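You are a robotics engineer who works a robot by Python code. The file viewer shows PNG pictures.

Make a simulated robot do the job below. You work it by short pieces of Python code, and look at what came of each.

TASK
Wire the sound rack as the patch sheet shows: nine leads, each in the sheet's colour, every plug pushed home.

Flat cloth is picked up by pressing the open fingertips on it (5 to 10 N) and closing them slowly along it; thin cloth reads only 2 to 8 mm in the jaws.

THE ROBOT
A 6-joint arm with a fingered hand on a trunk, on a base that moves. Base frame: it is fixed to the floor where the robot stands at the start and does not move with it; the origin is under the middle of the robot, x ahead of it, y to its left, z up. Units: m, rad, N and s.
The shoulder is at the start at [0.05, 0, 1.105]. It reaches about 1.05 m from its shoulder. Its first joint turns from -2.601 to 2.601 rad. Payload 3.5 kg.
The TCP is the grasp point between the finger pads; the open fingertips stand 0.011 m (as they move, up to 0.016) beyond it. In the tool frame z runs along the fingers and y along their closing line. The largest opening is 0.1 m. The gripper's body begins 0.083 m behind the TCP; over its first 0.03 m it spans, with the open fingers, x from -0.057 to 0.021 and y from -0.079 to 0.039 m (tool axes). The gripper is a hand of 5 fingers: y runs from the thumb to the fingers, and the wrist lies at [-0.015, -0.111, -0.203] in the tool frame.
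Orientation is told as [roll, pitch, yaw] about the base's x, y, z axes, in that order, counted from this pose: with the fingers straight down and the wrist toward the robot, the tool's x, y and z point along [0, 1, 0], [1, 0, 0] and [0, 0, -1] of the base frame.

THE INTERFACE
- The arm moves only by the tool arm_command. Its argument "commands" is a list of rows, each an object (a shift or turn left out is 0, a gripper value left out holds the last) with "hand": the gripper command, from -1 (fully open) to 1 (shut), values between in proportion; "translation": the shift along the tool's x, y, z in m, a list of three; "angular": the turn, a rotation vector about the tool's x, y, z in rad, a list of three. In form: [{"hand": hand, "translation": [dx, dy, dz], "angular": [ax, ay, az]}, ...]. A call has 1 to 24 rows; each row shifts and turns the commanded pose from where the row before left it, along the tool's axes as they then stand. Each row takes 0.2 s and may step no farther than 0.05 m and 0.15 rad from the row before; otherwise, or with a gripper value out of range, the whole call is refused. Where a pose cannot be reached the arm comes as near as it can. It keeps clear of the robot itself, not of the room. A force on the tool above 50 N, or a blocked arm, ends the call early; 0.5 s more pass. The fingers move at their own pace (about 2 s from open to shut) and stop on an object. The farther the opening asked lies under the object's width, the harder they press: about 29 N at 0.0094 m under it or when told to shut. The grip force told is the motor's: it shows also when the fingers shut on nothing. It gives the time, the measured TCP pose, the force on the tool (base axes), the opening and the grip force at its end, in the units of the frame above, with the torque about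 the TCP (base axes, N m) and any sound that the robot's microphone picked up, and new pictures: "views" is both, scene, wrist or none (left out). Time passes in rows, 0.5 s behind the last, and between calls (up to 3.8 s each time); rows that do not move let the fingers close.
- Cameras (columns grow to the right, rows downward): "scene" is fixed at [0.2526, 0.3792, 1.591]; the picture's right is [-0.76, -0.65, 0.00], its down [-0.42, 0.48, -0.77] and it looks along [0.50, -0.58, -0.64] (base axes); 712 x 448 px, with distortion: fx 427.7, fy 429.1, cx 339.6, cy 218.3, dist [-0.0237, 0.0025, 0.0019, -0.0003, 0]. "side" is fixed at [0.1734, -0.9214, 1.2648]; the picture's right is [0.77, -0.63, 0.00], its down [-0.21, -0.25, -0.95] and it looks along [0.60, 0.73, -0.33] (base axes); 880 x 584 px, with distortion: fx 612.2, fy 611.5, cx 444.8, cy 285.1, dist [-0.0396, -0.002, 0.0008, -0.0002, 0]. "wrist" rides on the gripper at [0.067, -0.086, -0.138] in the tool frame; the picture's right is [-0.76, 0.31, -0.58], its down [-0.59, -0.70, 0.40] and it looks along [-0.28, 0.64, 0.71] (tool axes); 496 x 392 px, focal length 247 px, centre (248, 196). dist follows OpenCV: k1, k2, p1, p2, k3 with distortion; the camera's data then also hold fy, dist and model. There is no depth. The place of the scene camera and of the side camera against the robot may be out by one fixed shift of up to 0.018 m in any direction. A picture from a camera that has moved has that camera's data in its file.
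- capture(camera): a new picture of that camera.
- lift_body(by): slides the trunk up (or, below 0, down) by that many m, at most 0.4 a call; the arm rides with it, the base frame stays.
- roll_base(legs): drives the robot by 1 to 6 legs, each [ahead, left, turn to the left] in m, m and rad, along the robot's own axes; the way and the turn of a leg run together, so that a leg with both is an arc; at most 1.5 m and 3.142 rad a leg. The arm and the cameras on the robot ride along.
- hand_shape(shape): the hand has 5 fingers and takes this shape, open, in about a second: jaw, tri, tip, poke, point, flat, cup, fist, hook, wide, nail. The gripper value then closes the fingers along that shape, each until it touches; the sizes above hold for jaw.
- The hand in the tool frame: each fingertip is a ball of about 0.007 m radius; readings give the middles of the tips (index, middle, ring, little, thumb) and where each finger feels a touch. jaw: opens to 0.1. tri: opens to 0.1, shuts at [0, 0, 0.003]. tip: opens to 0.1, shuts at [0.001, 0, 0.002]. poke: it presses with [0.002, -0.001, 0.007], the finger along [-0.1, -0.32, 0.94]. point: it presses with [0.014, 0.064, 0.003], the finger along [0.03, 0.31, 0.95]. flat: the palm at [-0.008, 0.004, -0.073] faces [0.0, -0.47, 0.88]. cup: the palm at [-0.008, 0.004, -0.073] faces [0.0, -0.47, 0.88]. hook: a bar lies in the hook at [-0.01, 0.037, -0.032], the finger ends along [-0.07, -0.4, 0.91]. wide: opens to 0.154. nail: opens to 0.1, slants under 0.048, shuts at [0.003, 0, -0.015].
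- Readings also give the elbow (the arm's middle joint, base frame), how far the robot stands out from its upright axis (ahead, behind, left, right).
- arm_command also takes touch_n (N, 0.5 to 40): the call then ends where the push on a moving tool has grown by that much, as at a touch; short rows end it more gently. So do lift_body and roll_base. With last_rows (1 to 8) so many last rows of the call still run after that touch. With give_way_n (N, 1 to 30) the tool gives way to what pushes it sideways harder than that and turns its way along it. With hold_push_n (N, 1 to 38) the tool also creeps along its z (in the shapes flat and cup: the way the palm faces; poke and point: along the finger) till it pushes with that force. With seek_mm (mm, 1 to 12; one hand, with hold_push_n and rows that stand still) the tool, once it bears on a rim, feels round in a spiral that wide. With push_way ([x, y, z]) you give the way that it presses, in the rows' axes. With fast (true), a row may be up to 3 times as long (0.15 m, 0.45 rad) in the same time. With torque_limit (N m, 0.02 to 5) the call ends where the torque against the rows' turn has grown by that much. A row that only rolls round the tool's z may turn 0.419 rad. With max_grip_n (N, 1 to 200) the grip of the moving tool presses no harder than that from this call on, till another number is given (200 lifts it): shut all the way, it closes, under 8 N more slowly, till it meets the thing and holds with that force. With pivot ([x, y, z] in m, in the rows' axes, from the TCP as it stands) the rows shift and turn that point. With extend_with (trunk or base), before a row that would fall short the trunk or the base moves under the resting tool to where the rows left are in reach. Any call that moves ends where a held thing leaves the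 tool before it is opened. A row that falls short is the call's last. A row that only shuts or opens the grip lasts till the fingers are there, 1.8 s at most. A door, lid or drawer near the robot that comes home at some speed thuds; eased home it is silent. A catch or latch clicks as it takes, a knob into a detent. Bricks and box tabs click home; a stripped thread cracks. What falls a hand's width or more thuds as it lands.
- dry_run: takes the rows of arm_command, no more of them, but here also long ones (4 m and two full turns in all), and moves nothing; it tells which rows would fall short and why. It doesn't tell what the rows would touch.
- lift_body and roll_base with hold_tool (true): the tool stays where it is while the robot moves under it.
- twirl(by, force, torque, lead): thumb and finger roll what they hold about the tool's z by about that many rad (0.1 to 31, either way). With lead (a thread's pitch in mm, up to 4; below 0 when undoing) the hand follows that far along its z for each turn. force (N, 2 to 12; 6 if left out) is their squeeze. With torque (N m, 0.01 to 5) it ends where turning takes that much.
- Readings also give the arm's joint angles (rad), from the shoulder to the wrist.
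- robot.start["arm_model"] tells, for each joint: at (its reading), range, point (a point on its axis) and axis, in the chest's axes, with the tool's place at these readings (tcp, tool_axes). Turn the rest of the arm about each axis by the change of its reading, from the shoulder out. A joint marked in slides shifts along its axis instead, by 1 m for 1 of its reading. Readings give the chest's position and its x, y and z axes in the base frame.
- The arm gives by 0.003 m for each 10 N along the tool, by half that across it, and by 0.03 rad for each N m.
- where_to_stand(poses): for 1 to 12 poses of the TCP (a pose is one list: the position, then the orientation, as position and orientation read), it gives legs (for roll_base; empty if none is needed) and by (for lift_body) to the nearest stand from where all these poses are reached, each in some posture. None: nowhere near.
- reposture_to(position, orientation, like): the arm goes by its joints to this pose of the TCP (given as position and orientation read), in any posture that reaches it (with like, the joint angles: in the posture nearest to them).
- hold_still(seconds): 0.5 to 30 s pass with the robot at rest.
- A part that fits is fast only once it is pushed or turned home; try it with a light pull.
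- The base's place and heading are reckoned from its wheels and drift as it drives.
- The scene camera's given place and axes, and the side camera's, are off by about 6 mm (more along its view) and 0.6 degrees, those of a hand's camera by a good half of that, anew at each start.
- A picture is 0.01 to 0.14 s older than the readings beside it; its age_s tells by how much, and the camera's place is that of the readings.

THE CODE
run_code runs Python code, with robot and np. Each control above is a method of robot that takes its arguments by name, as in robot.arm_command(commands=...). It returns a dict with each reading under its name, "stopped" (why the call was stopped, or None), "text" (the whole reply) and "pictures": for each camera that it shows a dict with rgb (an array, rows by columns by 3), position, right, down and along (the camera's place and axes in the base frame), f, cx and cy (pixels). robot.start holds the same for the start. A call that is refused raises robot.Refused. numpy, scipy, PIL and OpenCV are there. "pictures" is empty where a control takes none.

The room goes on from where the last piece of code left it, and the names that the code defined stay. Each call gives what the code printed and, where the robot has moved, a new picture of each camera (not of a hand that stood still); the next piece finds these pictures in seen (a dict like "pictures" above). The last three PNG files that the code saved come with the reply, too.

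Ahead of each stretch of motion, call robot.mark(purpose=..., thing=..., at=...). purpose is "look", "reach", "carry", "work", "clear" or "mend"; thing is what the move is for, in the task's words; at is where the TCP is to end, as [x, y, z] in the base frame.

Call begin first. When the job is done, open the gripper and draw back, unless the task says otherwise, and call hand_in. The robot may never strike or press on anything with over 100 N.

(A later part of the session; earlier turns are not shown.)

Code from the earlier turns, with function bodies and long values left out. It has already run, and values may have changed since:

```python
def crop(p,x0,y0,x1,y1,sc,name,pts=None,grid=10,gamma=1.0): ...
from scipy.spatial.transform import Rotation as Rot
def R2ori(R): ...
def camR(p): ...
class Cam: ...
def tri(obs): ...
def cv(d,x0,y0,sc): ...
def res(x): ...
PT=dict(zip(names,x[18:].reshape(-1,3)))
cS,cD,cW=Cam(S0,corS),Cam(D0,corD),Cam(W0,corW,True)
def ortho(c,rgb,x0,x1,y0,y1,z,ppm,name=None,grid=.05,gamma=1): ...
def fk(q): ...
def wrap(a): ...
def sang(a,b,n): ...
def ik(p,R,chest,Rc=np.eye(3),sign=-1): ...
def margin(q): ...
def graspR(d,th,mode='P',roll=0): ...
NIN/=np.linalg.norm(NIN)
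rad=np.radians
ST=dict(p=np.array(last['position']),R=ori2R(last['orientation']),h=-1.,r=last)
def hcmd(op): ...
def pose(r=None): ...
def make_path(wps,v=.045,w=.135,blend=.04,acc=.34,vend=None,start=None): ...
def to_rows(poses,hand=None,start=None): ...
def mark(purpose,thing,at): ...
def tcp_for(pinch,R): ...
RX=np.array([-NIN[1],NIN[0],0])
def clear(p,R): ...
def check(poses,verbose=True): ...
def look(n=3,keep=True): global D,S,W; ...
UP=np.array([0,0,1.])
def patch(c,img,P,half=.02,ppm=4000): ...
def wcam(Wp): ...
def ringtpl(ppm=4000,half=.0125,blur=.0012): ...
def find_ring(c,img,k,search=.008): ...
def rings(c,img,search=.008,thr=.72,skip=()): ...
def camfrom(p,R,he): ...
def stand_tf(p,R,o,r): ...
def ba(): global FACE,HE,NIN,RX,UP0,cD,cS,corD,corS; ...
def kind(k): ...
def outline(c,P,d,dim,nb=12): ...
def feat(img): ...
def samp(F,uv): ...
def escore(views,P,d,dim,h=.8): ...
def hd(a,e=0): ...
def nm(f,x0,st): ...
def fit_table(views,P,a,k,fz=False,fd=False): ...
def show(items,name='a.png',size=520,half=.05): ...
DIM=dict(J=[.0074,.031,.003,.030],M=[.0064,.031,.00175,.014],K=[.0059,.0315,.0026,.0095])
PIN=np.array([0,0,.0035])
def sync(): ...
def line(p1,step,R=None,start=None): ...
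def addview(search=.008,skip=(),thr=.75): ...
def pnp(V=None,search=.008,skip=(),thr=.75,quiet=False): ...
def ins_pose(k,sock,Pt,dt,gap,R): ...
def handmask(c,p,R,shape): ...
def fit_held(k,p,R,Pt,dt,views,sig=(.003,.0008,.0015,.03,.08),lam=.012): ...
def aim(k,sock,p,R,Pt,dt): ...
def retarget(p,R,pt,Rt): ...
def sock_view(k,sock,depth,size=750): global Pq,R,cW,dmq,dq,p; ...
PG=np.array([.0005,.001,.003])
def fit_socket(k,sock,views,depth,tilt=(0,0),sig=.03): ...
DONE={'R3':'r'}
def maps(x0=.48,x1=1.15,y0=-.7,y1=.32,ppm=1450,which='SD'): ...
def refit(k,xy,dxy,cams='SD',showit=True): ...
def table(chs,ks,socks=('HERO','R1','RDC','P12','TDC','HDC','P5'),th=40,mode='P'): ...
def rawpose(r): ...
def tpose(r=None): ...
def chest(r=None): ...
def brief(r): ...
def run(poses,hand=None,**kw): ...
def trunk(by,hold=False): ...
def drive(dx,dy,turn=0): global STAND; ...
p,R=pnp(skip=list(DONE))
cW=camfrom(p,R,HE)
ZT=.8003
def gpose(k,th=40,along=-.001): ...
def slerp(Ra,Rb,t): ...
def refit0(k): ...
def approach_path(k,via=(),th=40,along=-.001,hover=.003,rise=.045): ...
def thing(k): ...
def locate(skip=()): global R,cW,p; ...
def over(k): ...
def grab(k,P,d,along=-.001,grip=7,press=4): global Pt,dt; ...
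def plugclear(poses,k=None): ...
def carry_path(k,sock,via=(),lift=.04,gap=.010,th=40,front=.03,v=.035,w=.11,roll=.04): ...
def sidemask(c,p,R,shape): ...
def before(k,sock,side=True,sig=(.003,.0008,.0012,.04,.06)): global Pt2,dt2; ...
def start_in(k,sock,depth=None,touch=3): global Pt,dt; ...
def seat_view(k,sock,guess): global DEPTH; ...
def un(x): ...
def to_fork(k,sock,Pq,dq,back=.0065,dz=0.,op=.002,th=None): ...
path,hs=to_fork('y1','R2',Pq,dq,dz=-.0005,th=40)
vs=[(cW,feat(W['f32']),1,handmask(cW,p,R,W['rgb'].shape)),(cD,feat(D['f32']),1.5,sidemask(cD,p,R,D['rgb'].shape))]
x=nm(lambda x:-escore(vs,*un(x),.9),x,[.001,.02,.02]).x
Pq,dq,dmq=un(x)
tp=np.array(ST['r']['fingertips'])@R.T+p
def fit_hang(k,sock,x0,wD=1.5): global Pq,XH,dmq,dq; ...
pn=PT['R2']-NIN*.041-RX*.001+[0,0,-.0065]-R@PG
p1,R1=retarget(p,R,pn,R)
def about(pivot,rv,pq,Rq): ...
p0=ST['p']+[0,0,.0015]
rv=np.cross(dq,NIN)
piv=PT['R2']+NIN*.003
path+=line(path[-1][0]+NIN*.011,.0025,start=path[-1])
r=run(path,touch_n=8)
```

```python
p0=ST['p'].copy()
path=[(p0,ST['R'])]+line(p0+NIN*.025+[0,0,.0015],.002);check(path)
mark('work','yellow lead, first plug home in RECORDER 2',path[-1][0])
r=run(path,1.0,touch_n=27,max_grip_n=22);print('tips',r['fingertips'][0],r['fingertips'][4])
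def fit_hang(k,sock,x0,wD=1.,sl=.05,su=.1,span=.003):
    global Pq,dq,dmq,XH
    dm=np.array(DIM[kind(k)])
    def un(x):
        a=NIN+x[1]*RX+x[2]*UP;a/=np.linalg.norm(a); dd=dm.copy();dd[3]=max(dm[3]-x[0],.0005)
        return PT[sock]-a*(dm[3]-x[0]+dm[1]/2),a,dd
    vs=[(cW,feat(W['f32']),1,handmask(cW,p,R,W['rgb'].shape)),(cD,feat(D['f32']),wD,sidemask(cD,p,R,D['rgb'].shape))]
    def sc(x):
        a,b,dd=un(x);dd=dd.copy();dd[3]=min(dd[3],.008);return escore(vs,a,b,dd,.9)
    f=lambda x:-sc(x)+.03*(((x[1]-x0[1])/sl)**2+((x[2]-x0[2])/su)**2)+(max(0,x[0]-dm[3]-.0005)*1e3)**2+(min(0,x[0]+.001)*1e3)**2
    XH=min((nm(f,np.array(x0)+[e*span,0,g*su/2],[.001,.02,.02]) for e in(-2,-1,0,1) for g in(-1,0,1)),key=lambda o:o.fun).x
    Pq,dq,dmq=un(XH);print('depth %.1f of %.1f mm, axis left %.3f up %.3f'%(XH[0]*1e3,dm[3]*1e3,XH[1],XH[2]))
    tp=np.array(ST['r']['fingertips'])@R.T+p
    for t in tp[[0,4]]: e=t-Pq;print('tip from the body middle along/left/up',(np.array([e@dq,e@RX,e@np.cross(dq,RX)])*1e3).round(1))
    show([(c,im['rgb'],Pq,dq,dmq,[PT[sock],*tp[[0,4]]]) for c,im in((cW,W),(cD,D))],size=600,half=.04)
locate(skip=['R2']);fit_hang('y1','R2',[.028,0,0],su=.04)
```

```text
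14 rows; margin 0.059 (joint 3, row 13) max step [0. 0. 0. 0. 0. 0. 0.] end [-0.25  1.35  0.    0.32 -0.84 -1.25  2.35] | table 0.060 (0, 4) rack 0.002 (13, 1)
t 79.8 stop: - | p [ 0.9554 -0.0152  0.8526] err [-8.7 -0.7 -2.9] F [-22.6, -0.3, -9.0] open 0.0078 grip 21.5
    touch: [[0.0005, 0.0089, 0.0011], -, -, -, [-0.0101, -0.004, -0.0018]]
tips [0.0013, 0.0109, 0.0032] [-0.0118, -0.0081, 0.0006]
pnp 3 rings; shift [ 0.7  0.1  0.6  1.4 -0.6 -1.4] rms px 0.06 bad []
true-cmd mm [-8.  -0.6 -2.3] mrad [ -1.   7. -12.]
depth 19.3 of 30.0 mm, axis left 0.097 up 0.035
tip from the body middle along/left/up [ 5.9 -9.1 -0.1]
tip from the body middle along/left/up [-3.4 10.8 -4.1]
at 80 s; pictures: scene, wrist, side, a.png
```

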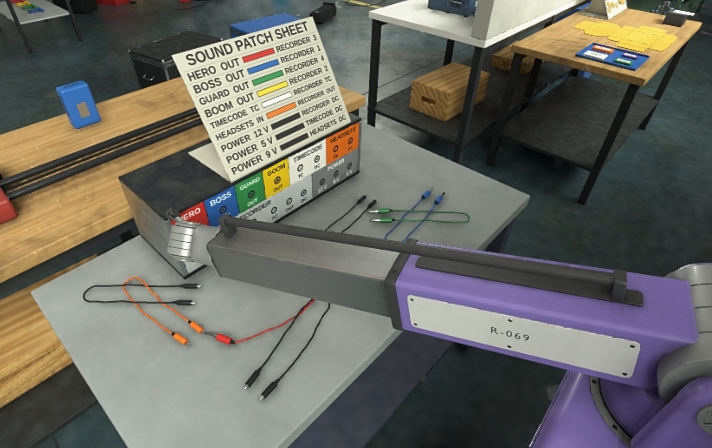

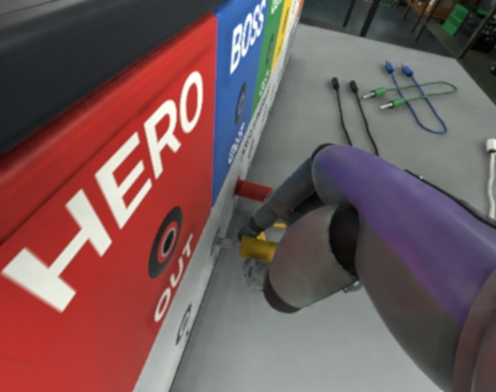

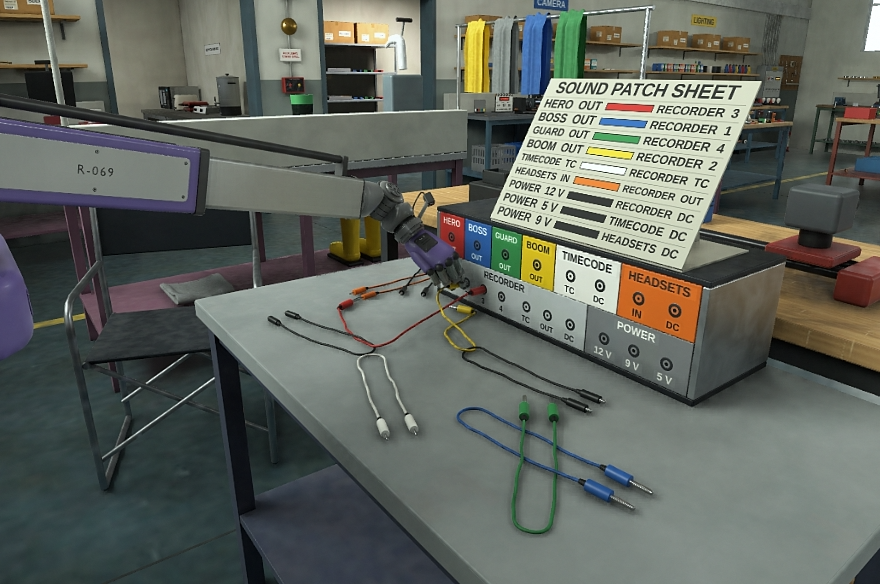

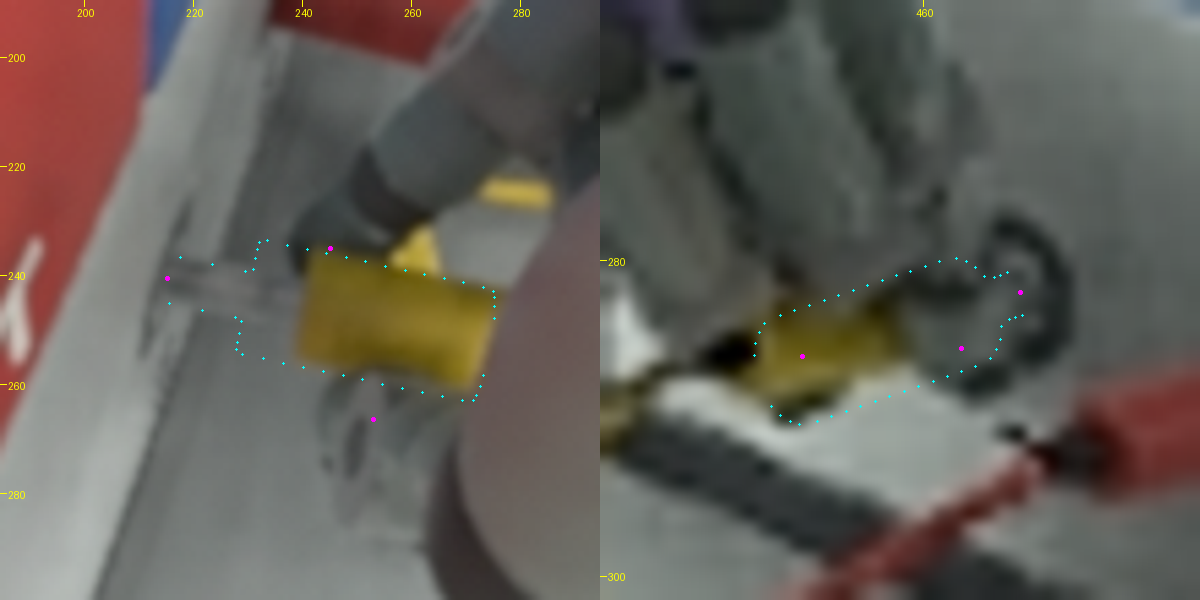

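```python
Rn=graspR(NIN,rad(45))
p0=p-NIN*.006-[0,0,.0005]
pn=PT['R2']-NIN*.039+[0,0,-.0035]-Rn@PG
path=[((ST['p']+p0)/2,ST['R']),(p0,ST['R']),(p0,ST['R'])]+[(p0+(pn-p0)*t,slerp(ST['R'],Rn,t)) for t in(.15,.4,.7,.9,1)];check(path);plugclear(path)
mark('mend','yellow lead, first plug in RECORDER 2',pn)
r=run(path,[1]+[hcmd(.026)]*7);print('tips',r['fingertips'][0],r['fingertips'][4])
locate(skip=['R2']);fit_hang('y1','R2',[.012,.0,.08],span=.002)
```

```text
8 rows; margin 0.081 (joint 3, row 0) max step [0.   0.02 0.   0.01 0.06 0.06 0.08] end [-0.26  1.27  0.    0.26 -1.04 -1.04  2.61] | table 0.046 (7, 10) rack 0.009 (0, 16)
gap to seated plugs 0.017, pin to rack 9.000
t 81.9 stop: - | p [ 0.9361 -0.0125  0.85  ] err [ 0.3  0.2 -0.3] F [0.1, 0.1, -0.4] open 0.0244 grip 0.1
tips [0.0, 0.0196, 0.0042] [-0.0002, -0.0212, 0.0032]
pnp 5 rings; shift [-0.2 -0.6  0.5  0.5 -0.7 -0. ] rms px 0.03 bad []
true-cmd mm [ 0.1 -0.4  0.2] mrad [-2. -2. -2.]
depth 11.3 of 30.0 mm, axis left 0.027 up -0.000
tip from the body middle along/left/up [ -4.6 -18.   -4.4]
tip from the body middle along/left/up [-4.3 22.8 -3.9]
at 82 s; pictures: scene, wrist, side, a.png
```

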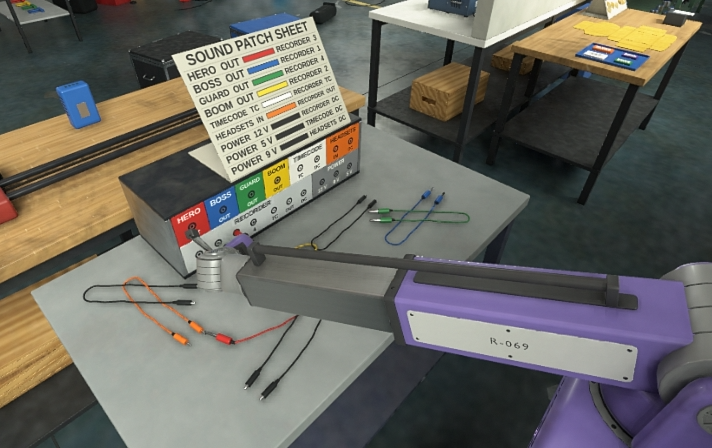

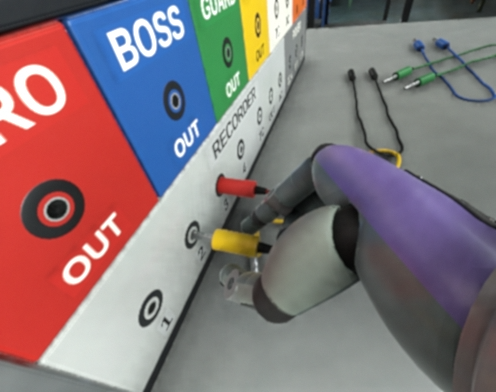

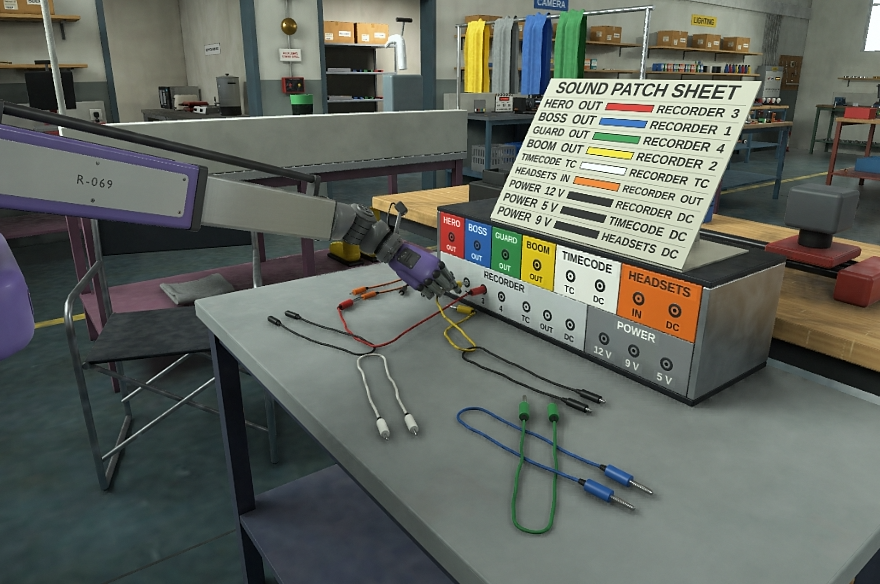

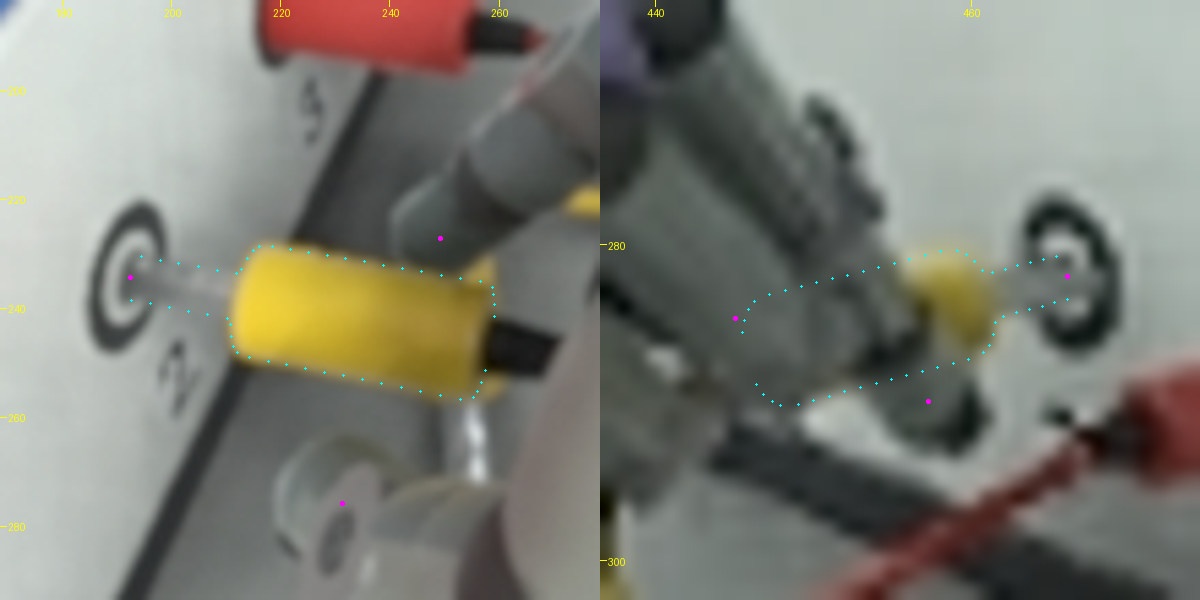

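```python
p0=ST['p']+[0,0,.0035]-RX*.0015-NIN*.001
r=run([(p0,ST['R'])]*4,[hcmd(.026)]*2+[1,1],max_grip_n=20);print('tips',r['fingertips'][0],r['fingertips'][4])
way=[float(v) for v in ST['R'].T@NIN]
mark('work','yellow lead, first plug home in RECORDER 2',p0+NIN*.02)
r=run([(p0,ST['R'])]*14,hold_push_n=17,push_way=way,give_way_n=1);print('tips',r['fingertips'][0],r['fingertips'][4],r['wrist_torque'])
locate(skip=['R2']);fit_hang('y1','R2',[.026,.0,.0],su=.04,span=.005)
```

```text
t 84.8 stop: - | p [ 0.935  -0.0133  0.8536] err [ 0.3  0.9 -0.2] F [0.7, 2.3, 0.6] open 0.015 grip 20.0
    mean force: [-0.04, 0.85, 0.13]
    touch: [[0.0, 0.01, 0.0027], -, -, -, [-0.0003, -0.0052, 0.0021]]
tips [0.0018, 0.0134, 0.0037] [0.0008, -0.0103, 0.0025]
t 87.8 stop: - | p [ 0.9456 -0.0121  0.8545] err [10.9  2.1  0.7] F [-10.8, 2.1, 0.3] open 0.0126 grip 19.9
    mean force: [-11.31, 2.31, 0.08]
    touch: [[0.0008, 0.0098, 0.0031], -, -, -, [-0.0027, -0.0045, 0.0013]]
tips [0.0018, 0.0134, 0.0037] [-0.0033, -0.0089, 0.0008] [0.03, 0.03, -0.12]
pnp 4 rings; shift [-0.1 -0.3 -0.1  0.3 -0.1 -1.2] rms px 0.02 bad []
true-cmd mm [10.8  1.7  0.7] mrad [ -2.   4. -10.]
depth 29.6 of 30.0 mm, axis left 0.056 up 0.038
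tip from the body middle along/left/up [-12.7 -10.9   2.2]
tip from the body middle along/left/up [-16.9  11.5   0.8]
at 88 s; pictures: scene, wrist, side, a.png
```

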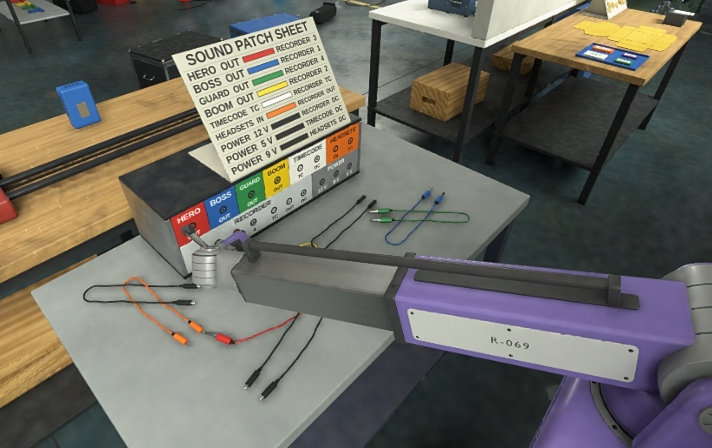

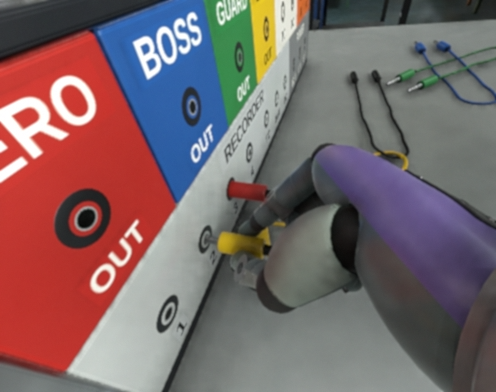

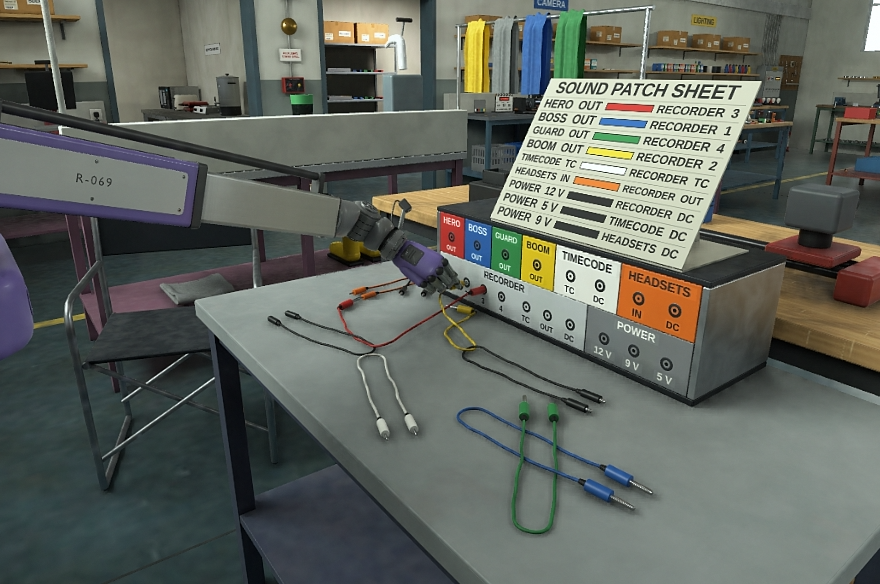

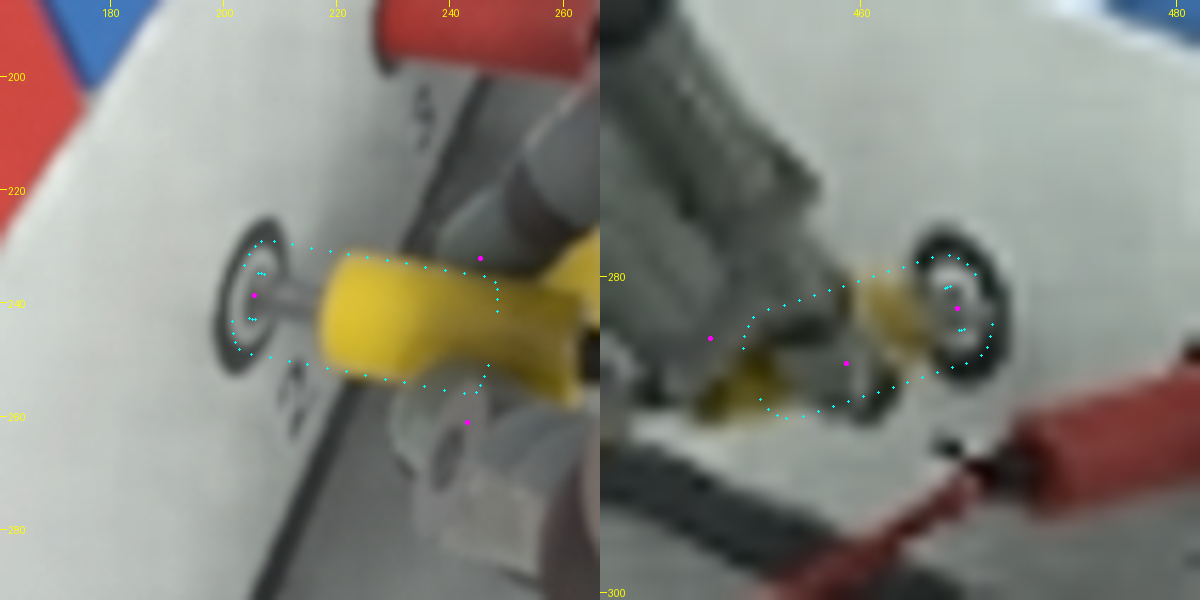

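```python
ST['p'],ST['R']=p+NIN*.0035,R.copy()
p0=ST['p']+RX*.001
path=line(p0+NIN*.016,.0016)
mark('work','yellow lead, first plug home in RECORDER 2',p+NIN*.012)
r=run(path,touch_n=15,give_way_n=1);print('tips',r['fingertips'][0],r['fingertips'][4],r['wrist_torque'])
def seat(k,sock,size=600):
    """picture of the plug against the outline it has when home"""
    dm=np.array(DIM[kind(k)]);dd=dm.copy();dd[3]=.0005
    tp=np.array(ST['r']['fingertips'])@R.T+p
    for t in tp[[0,4]]: e=t-PT[sock];print('fingertip back/left/up from the socket',(np.array([-e@NIN,e@RX,e[2]])*1e3).round(1))
    show([(c,im['rgb'],PT[sock]-NIN*dm[1]/2,NIN,dd,[PT[sock]-NIN*(dm[1]+i*.005)*0-NIN*i*.005-RX*.011 for i in range(5)]) for c,im in((cW,W),(cD,D))],size=size,half=.04)
locate(skip=['R2']);seat('y1','R2')
```

```text
t 90.5 stop: - | p [ 0.9594 -0.0114  0.8557] err [-5.6  0.9  1.3] F [-15.9, 0.4, -0.4] open 0.0126 grip 19.7
    touch: [[0.0, 0.0117, 0.0031], -, -, -, [-0.0036, -0.0038, 0.0015]]
    heard: snap
tips [0.0002, 0.0144, 0.0019] [-0.0033, -0.0089, 0.0008] [0.01, 0.01, -0.17]
pnp 4 rings; shift [-0.3 -0.2 -0.7  1.5 -0.1 -2.5] rms px 0.05 bad []
true-cmd mm [-6.   0.6  0.6] mrad [ 3. -0.  5.]
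fingertip back/left/up from the socket [ 16.9 -11.3   1.8]
fingertip back/left/up from the socket [20.  12.   0.1]
at 91 s; pictures: scene, wrist, side, a.png
```

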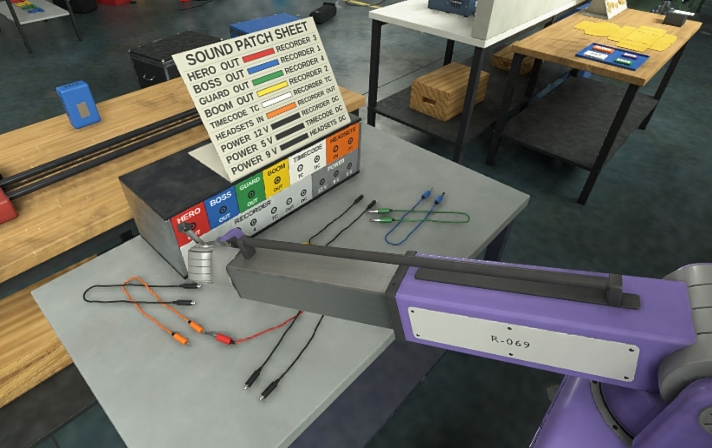

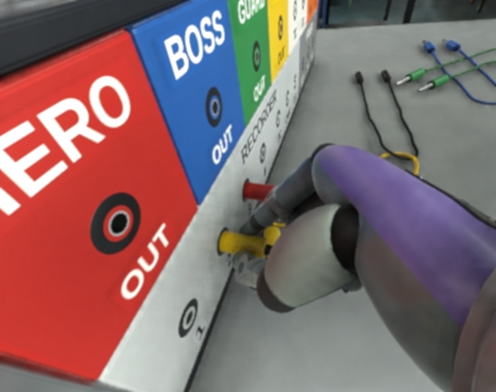

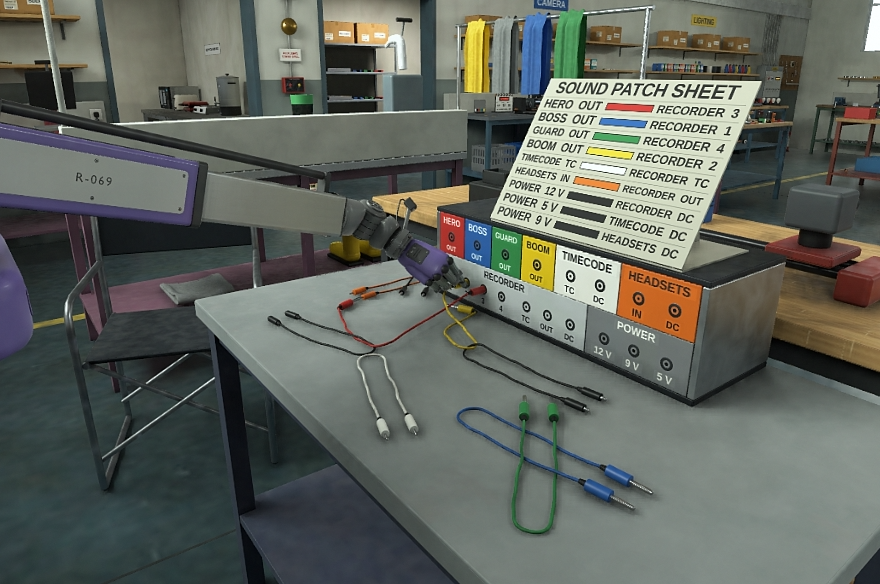

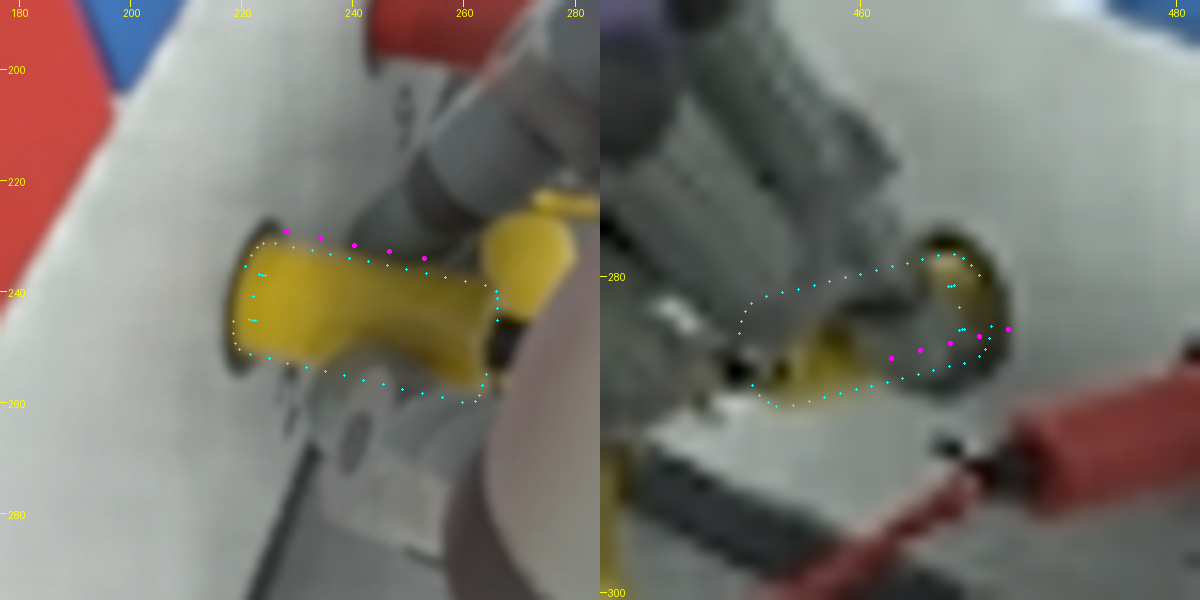

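```python
DONE['R2']='y'
def release_path(via=(),back=.035,up=.012,v=.045):
    """unload, open and draw back from a seated plug"""
    p0=p-NIN*.001; head=[((ST['p']+p0)/2,ST['R']),(p0,ST['R']),(p0,ST['R'])]
    rest=make_path([(p0-NIN*back+[0,0,up],ST['R'])]+list(via),v=v,blend=.02,acc=.2,start=head[-1])
    return head+rest,[ST.get('h',1.)]+[hcmd(.026)]*(len(head)+len(rest)-1)
ST['h']=1.
path,hs=release_path([(np.array([.84,-.10,.90]),graspR(hd(rad(35)),rad(42)))]);check(path);plugclear(path[3:])
mark('clear','yellow lead, first plug',path[-1][0])
r=run(path,hs)
locate()
ortho(cS,S['rgb'],.62,1.0,-.5,.1,ZT+.003,2400,'a.png');ortho(cD,D['rgb'],.62,1.0,-.5,.1,ZT+.003,2400,'b.png');ortho(cW,W['rgb'],.62,1.0,-.5,.1,ZT+.003,2400,'c.png');
```

```text
13 rows; margin 0.230 (joint 3, row 0) max step [0.06 0.   0.   0.03 0.14 0.14 0.2 ] end [ 0.03  1.29  0.    0.1  -0.44 -0.4   1.51] | table 0.051 (0, 10) rack 0.005 (0, 1)
gap to seated plugs 0.002, pin to rack 9.000
t 93.6 stop: - | p [ 0.8396 -0.0988  0.8988] err [-0.4  1.2 -1.2] F [-0.6, -1.4, 0.4] open 0.0278 grip 0.0
pnp 15 rings; shift [ 0.9 -1.   0.2  0.9 -1.  -2.3] rms px 0.04 bad []
true-cmd mm [ 0.5  0.2 -1. ] mrad [9. 0. 5.]
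at 94 s; pictures: scene, wrist, side, a.png, b.png, c.png
```

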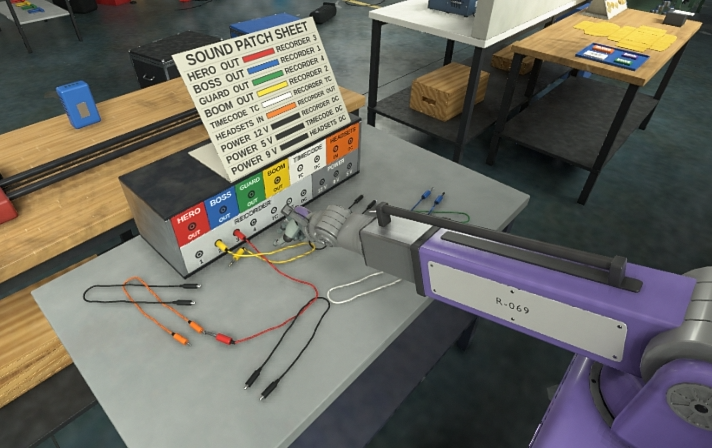

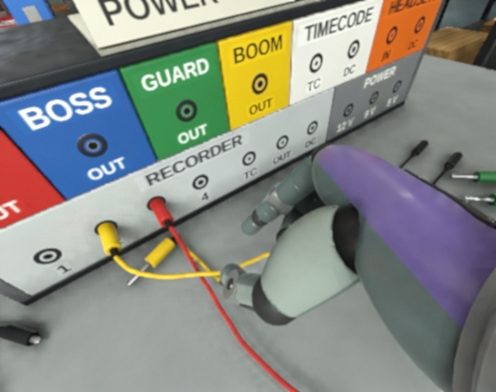

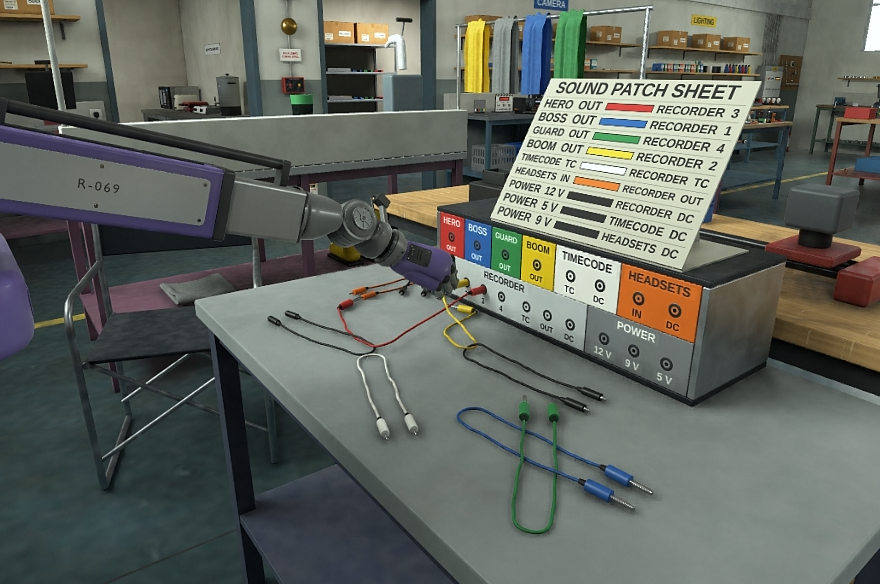

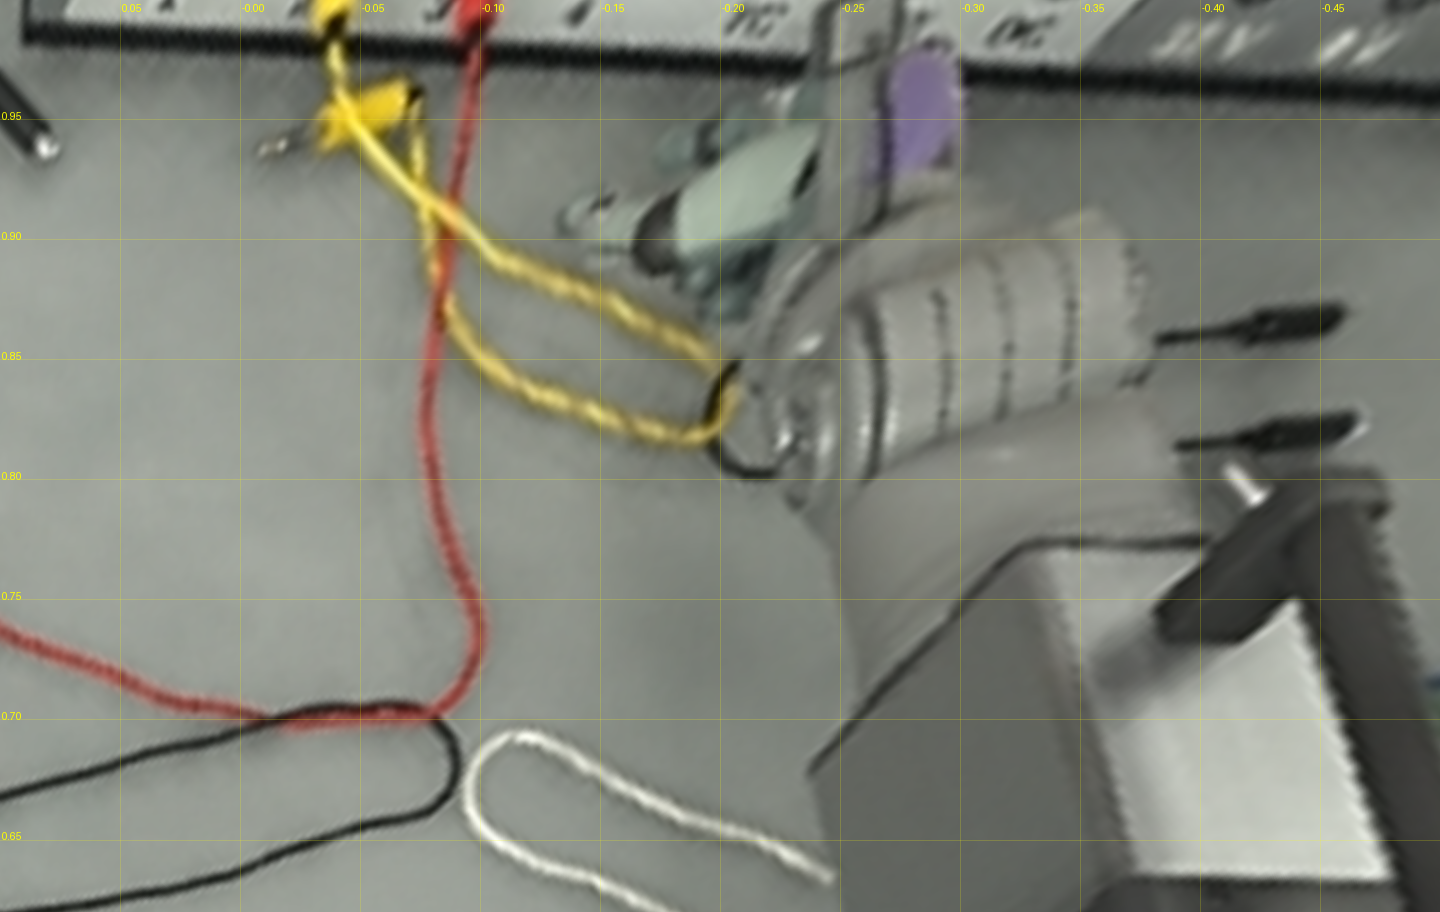

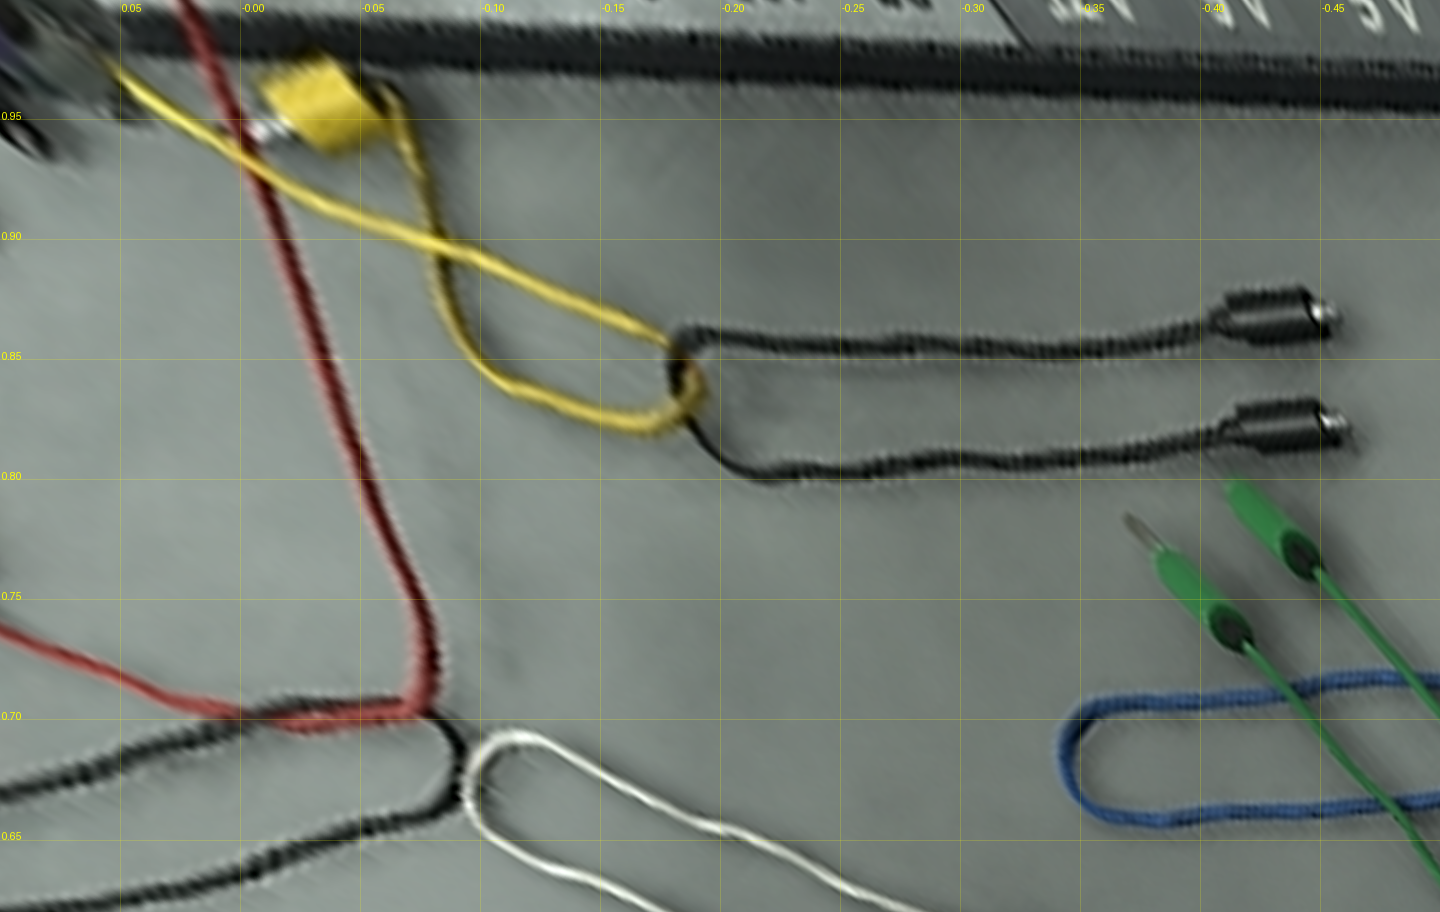

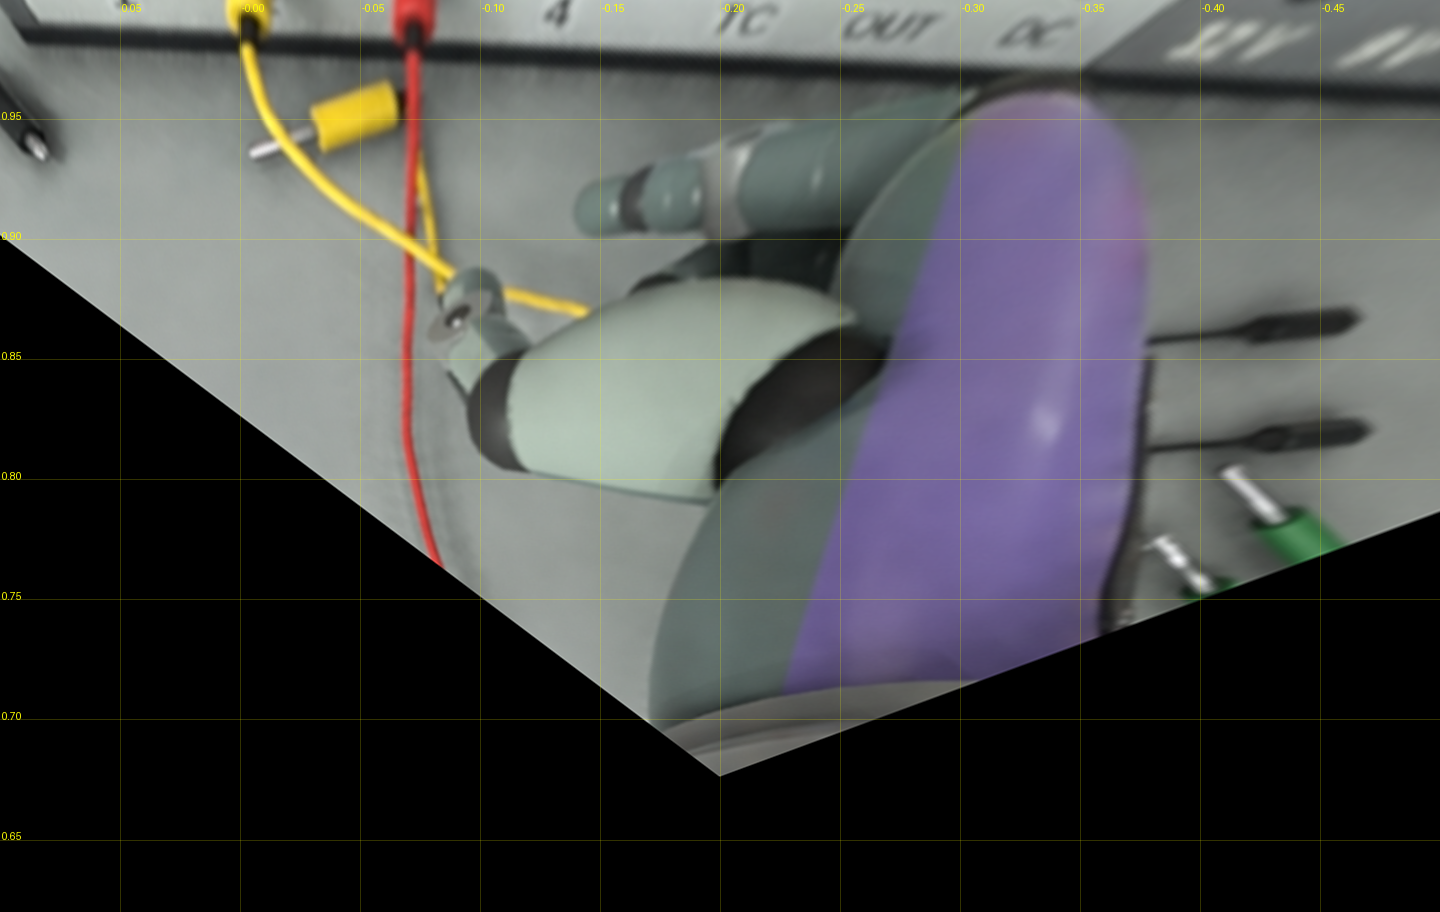

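```python
ST['p'],ST['R']=p.copy(),R.copy()
Pc=np.array([.8295,-.138,ZT+.004]);dc=hd(rad(72));Rg=graspR(dc,rad(38),roll=.04)
pg=tcp_for(Pc,Rg);pg[2]=ZT+.0093-(Rg@PIN)[2]
path=make_path([(pg+[0,0,.04],Rg),(pg+[0,0,.002],Rg)],blend=.02,acc=.25);check(path);plugclear(path)
mark('mend','yellow lead, cord of the second plug',pg)
r=run(path,hcmd(.024))
locate()
tp=np.array(ST['r']['fingertips'])@R.T+p
crop(W,170,170,330,320,6,'a.png',pts=cW.proj(tp[[0,4]]));
```

```text
9 rows; margin 0.480 (joint 3, row 0) max step [0.05 0.03 0.   0.02 0.32 0.11 0.41] end [ 0.26  1.2   0.    0.17  0.87 -0.65 -0.27] | table 0.017 (8, 10) rack 0.105 (7, 2)
gap to seated plugs 0.091, pin to rack 9.000
t 96.1 stop: - | p [ 0.829  -0.1395  0.8153] err [0.1 0.6 0.9] F [0.9, -0.4, 0.3] open 0.0264 grip 0.1
pnp 5 rings; shift [ 0.4 -1.6 -0.8  1.1  1.5 -0.1] rms px 0.07 bad []
true-cmd mm [ 0.5 -1.   0.2] mrad [-2. -2.  4.]
at 96 s; pictures: scene, wrist, side, a.png
```

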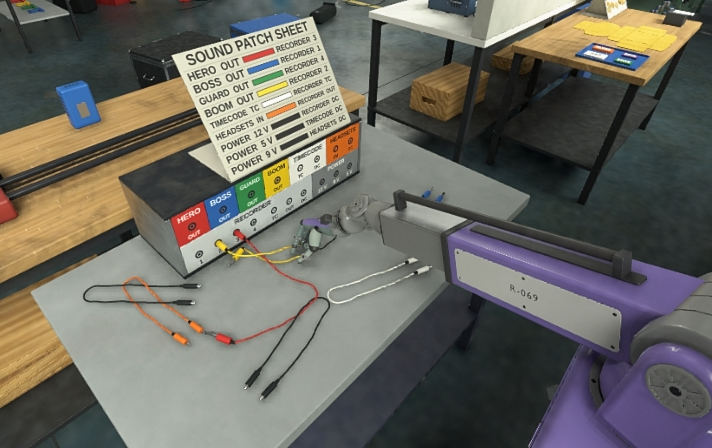

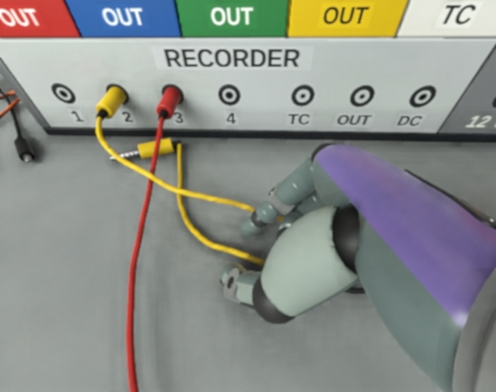

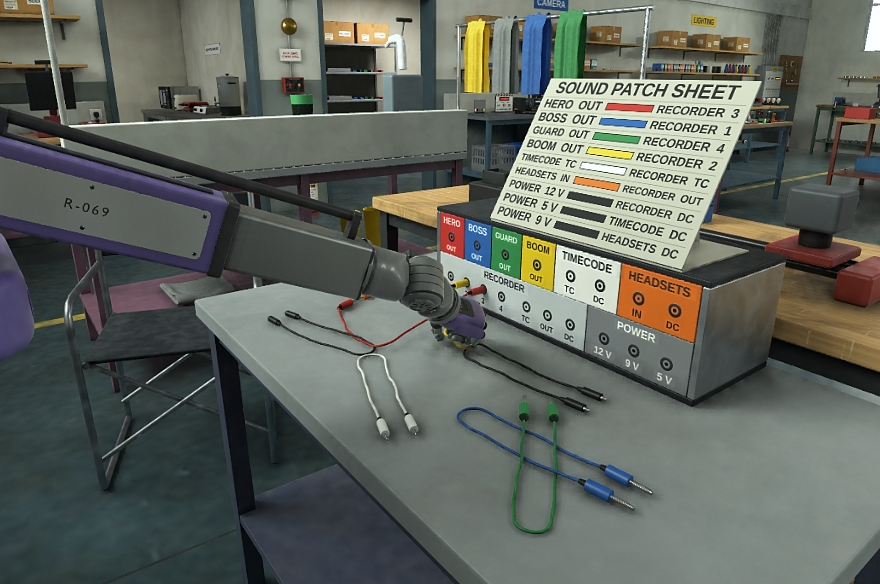

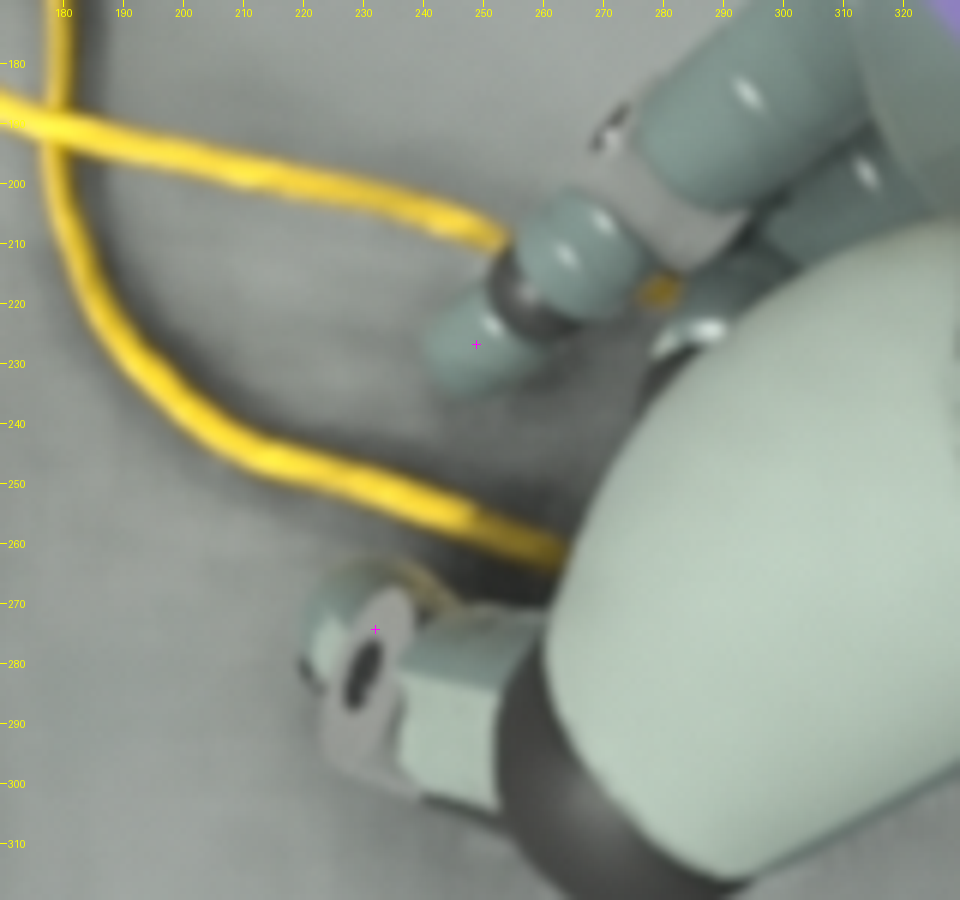

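```python
p1=ST['p']-[0,0,.002];down=[float(v) for v in ST['R'].T@[0,0,-1.]]
r=run([(p1,ST['R'])]*6,[hcmd(.024)]*2+[1]*4,hold_push_n=4,push_way=down,max_grip_n=12);print('tips',r['fingertips'][0],r['fingertips'][4])
robot.capture(camera='wrist');locate()
tp=np.array(ST['r']['fingertips'])@R.T+p
crop(W,170,170,330,320,6,'a.png',pts=cW.proj(tp[[0,4]]));
```

```text
t 99.6 stop: - | p [ 0.8283 -0.1399  0.8124] err [-0.6  0.2  0. ] F [-0.1, 0.8, 1.8] open 0.0049 grip 0.1
    mean force: [-1.02, -0.08, 2.94]
    touch: [-, -, -, -, [-0.0033, -0.0054, 0.0136]]
tips [0.0013, 0.0151, 0.003] [0.0034, -0.005, 0.0044]
pnp 5 rings; shift [ 0.7 -1.1 -1.   1.2  0.7 -0.3] rms px 0.06 bad []
true-cmd mm [ 0.1 -0.9 -0.9] mrad [-2.  1.  5.]
at 100 s; pictures: scene, wrist, side, a.png
```

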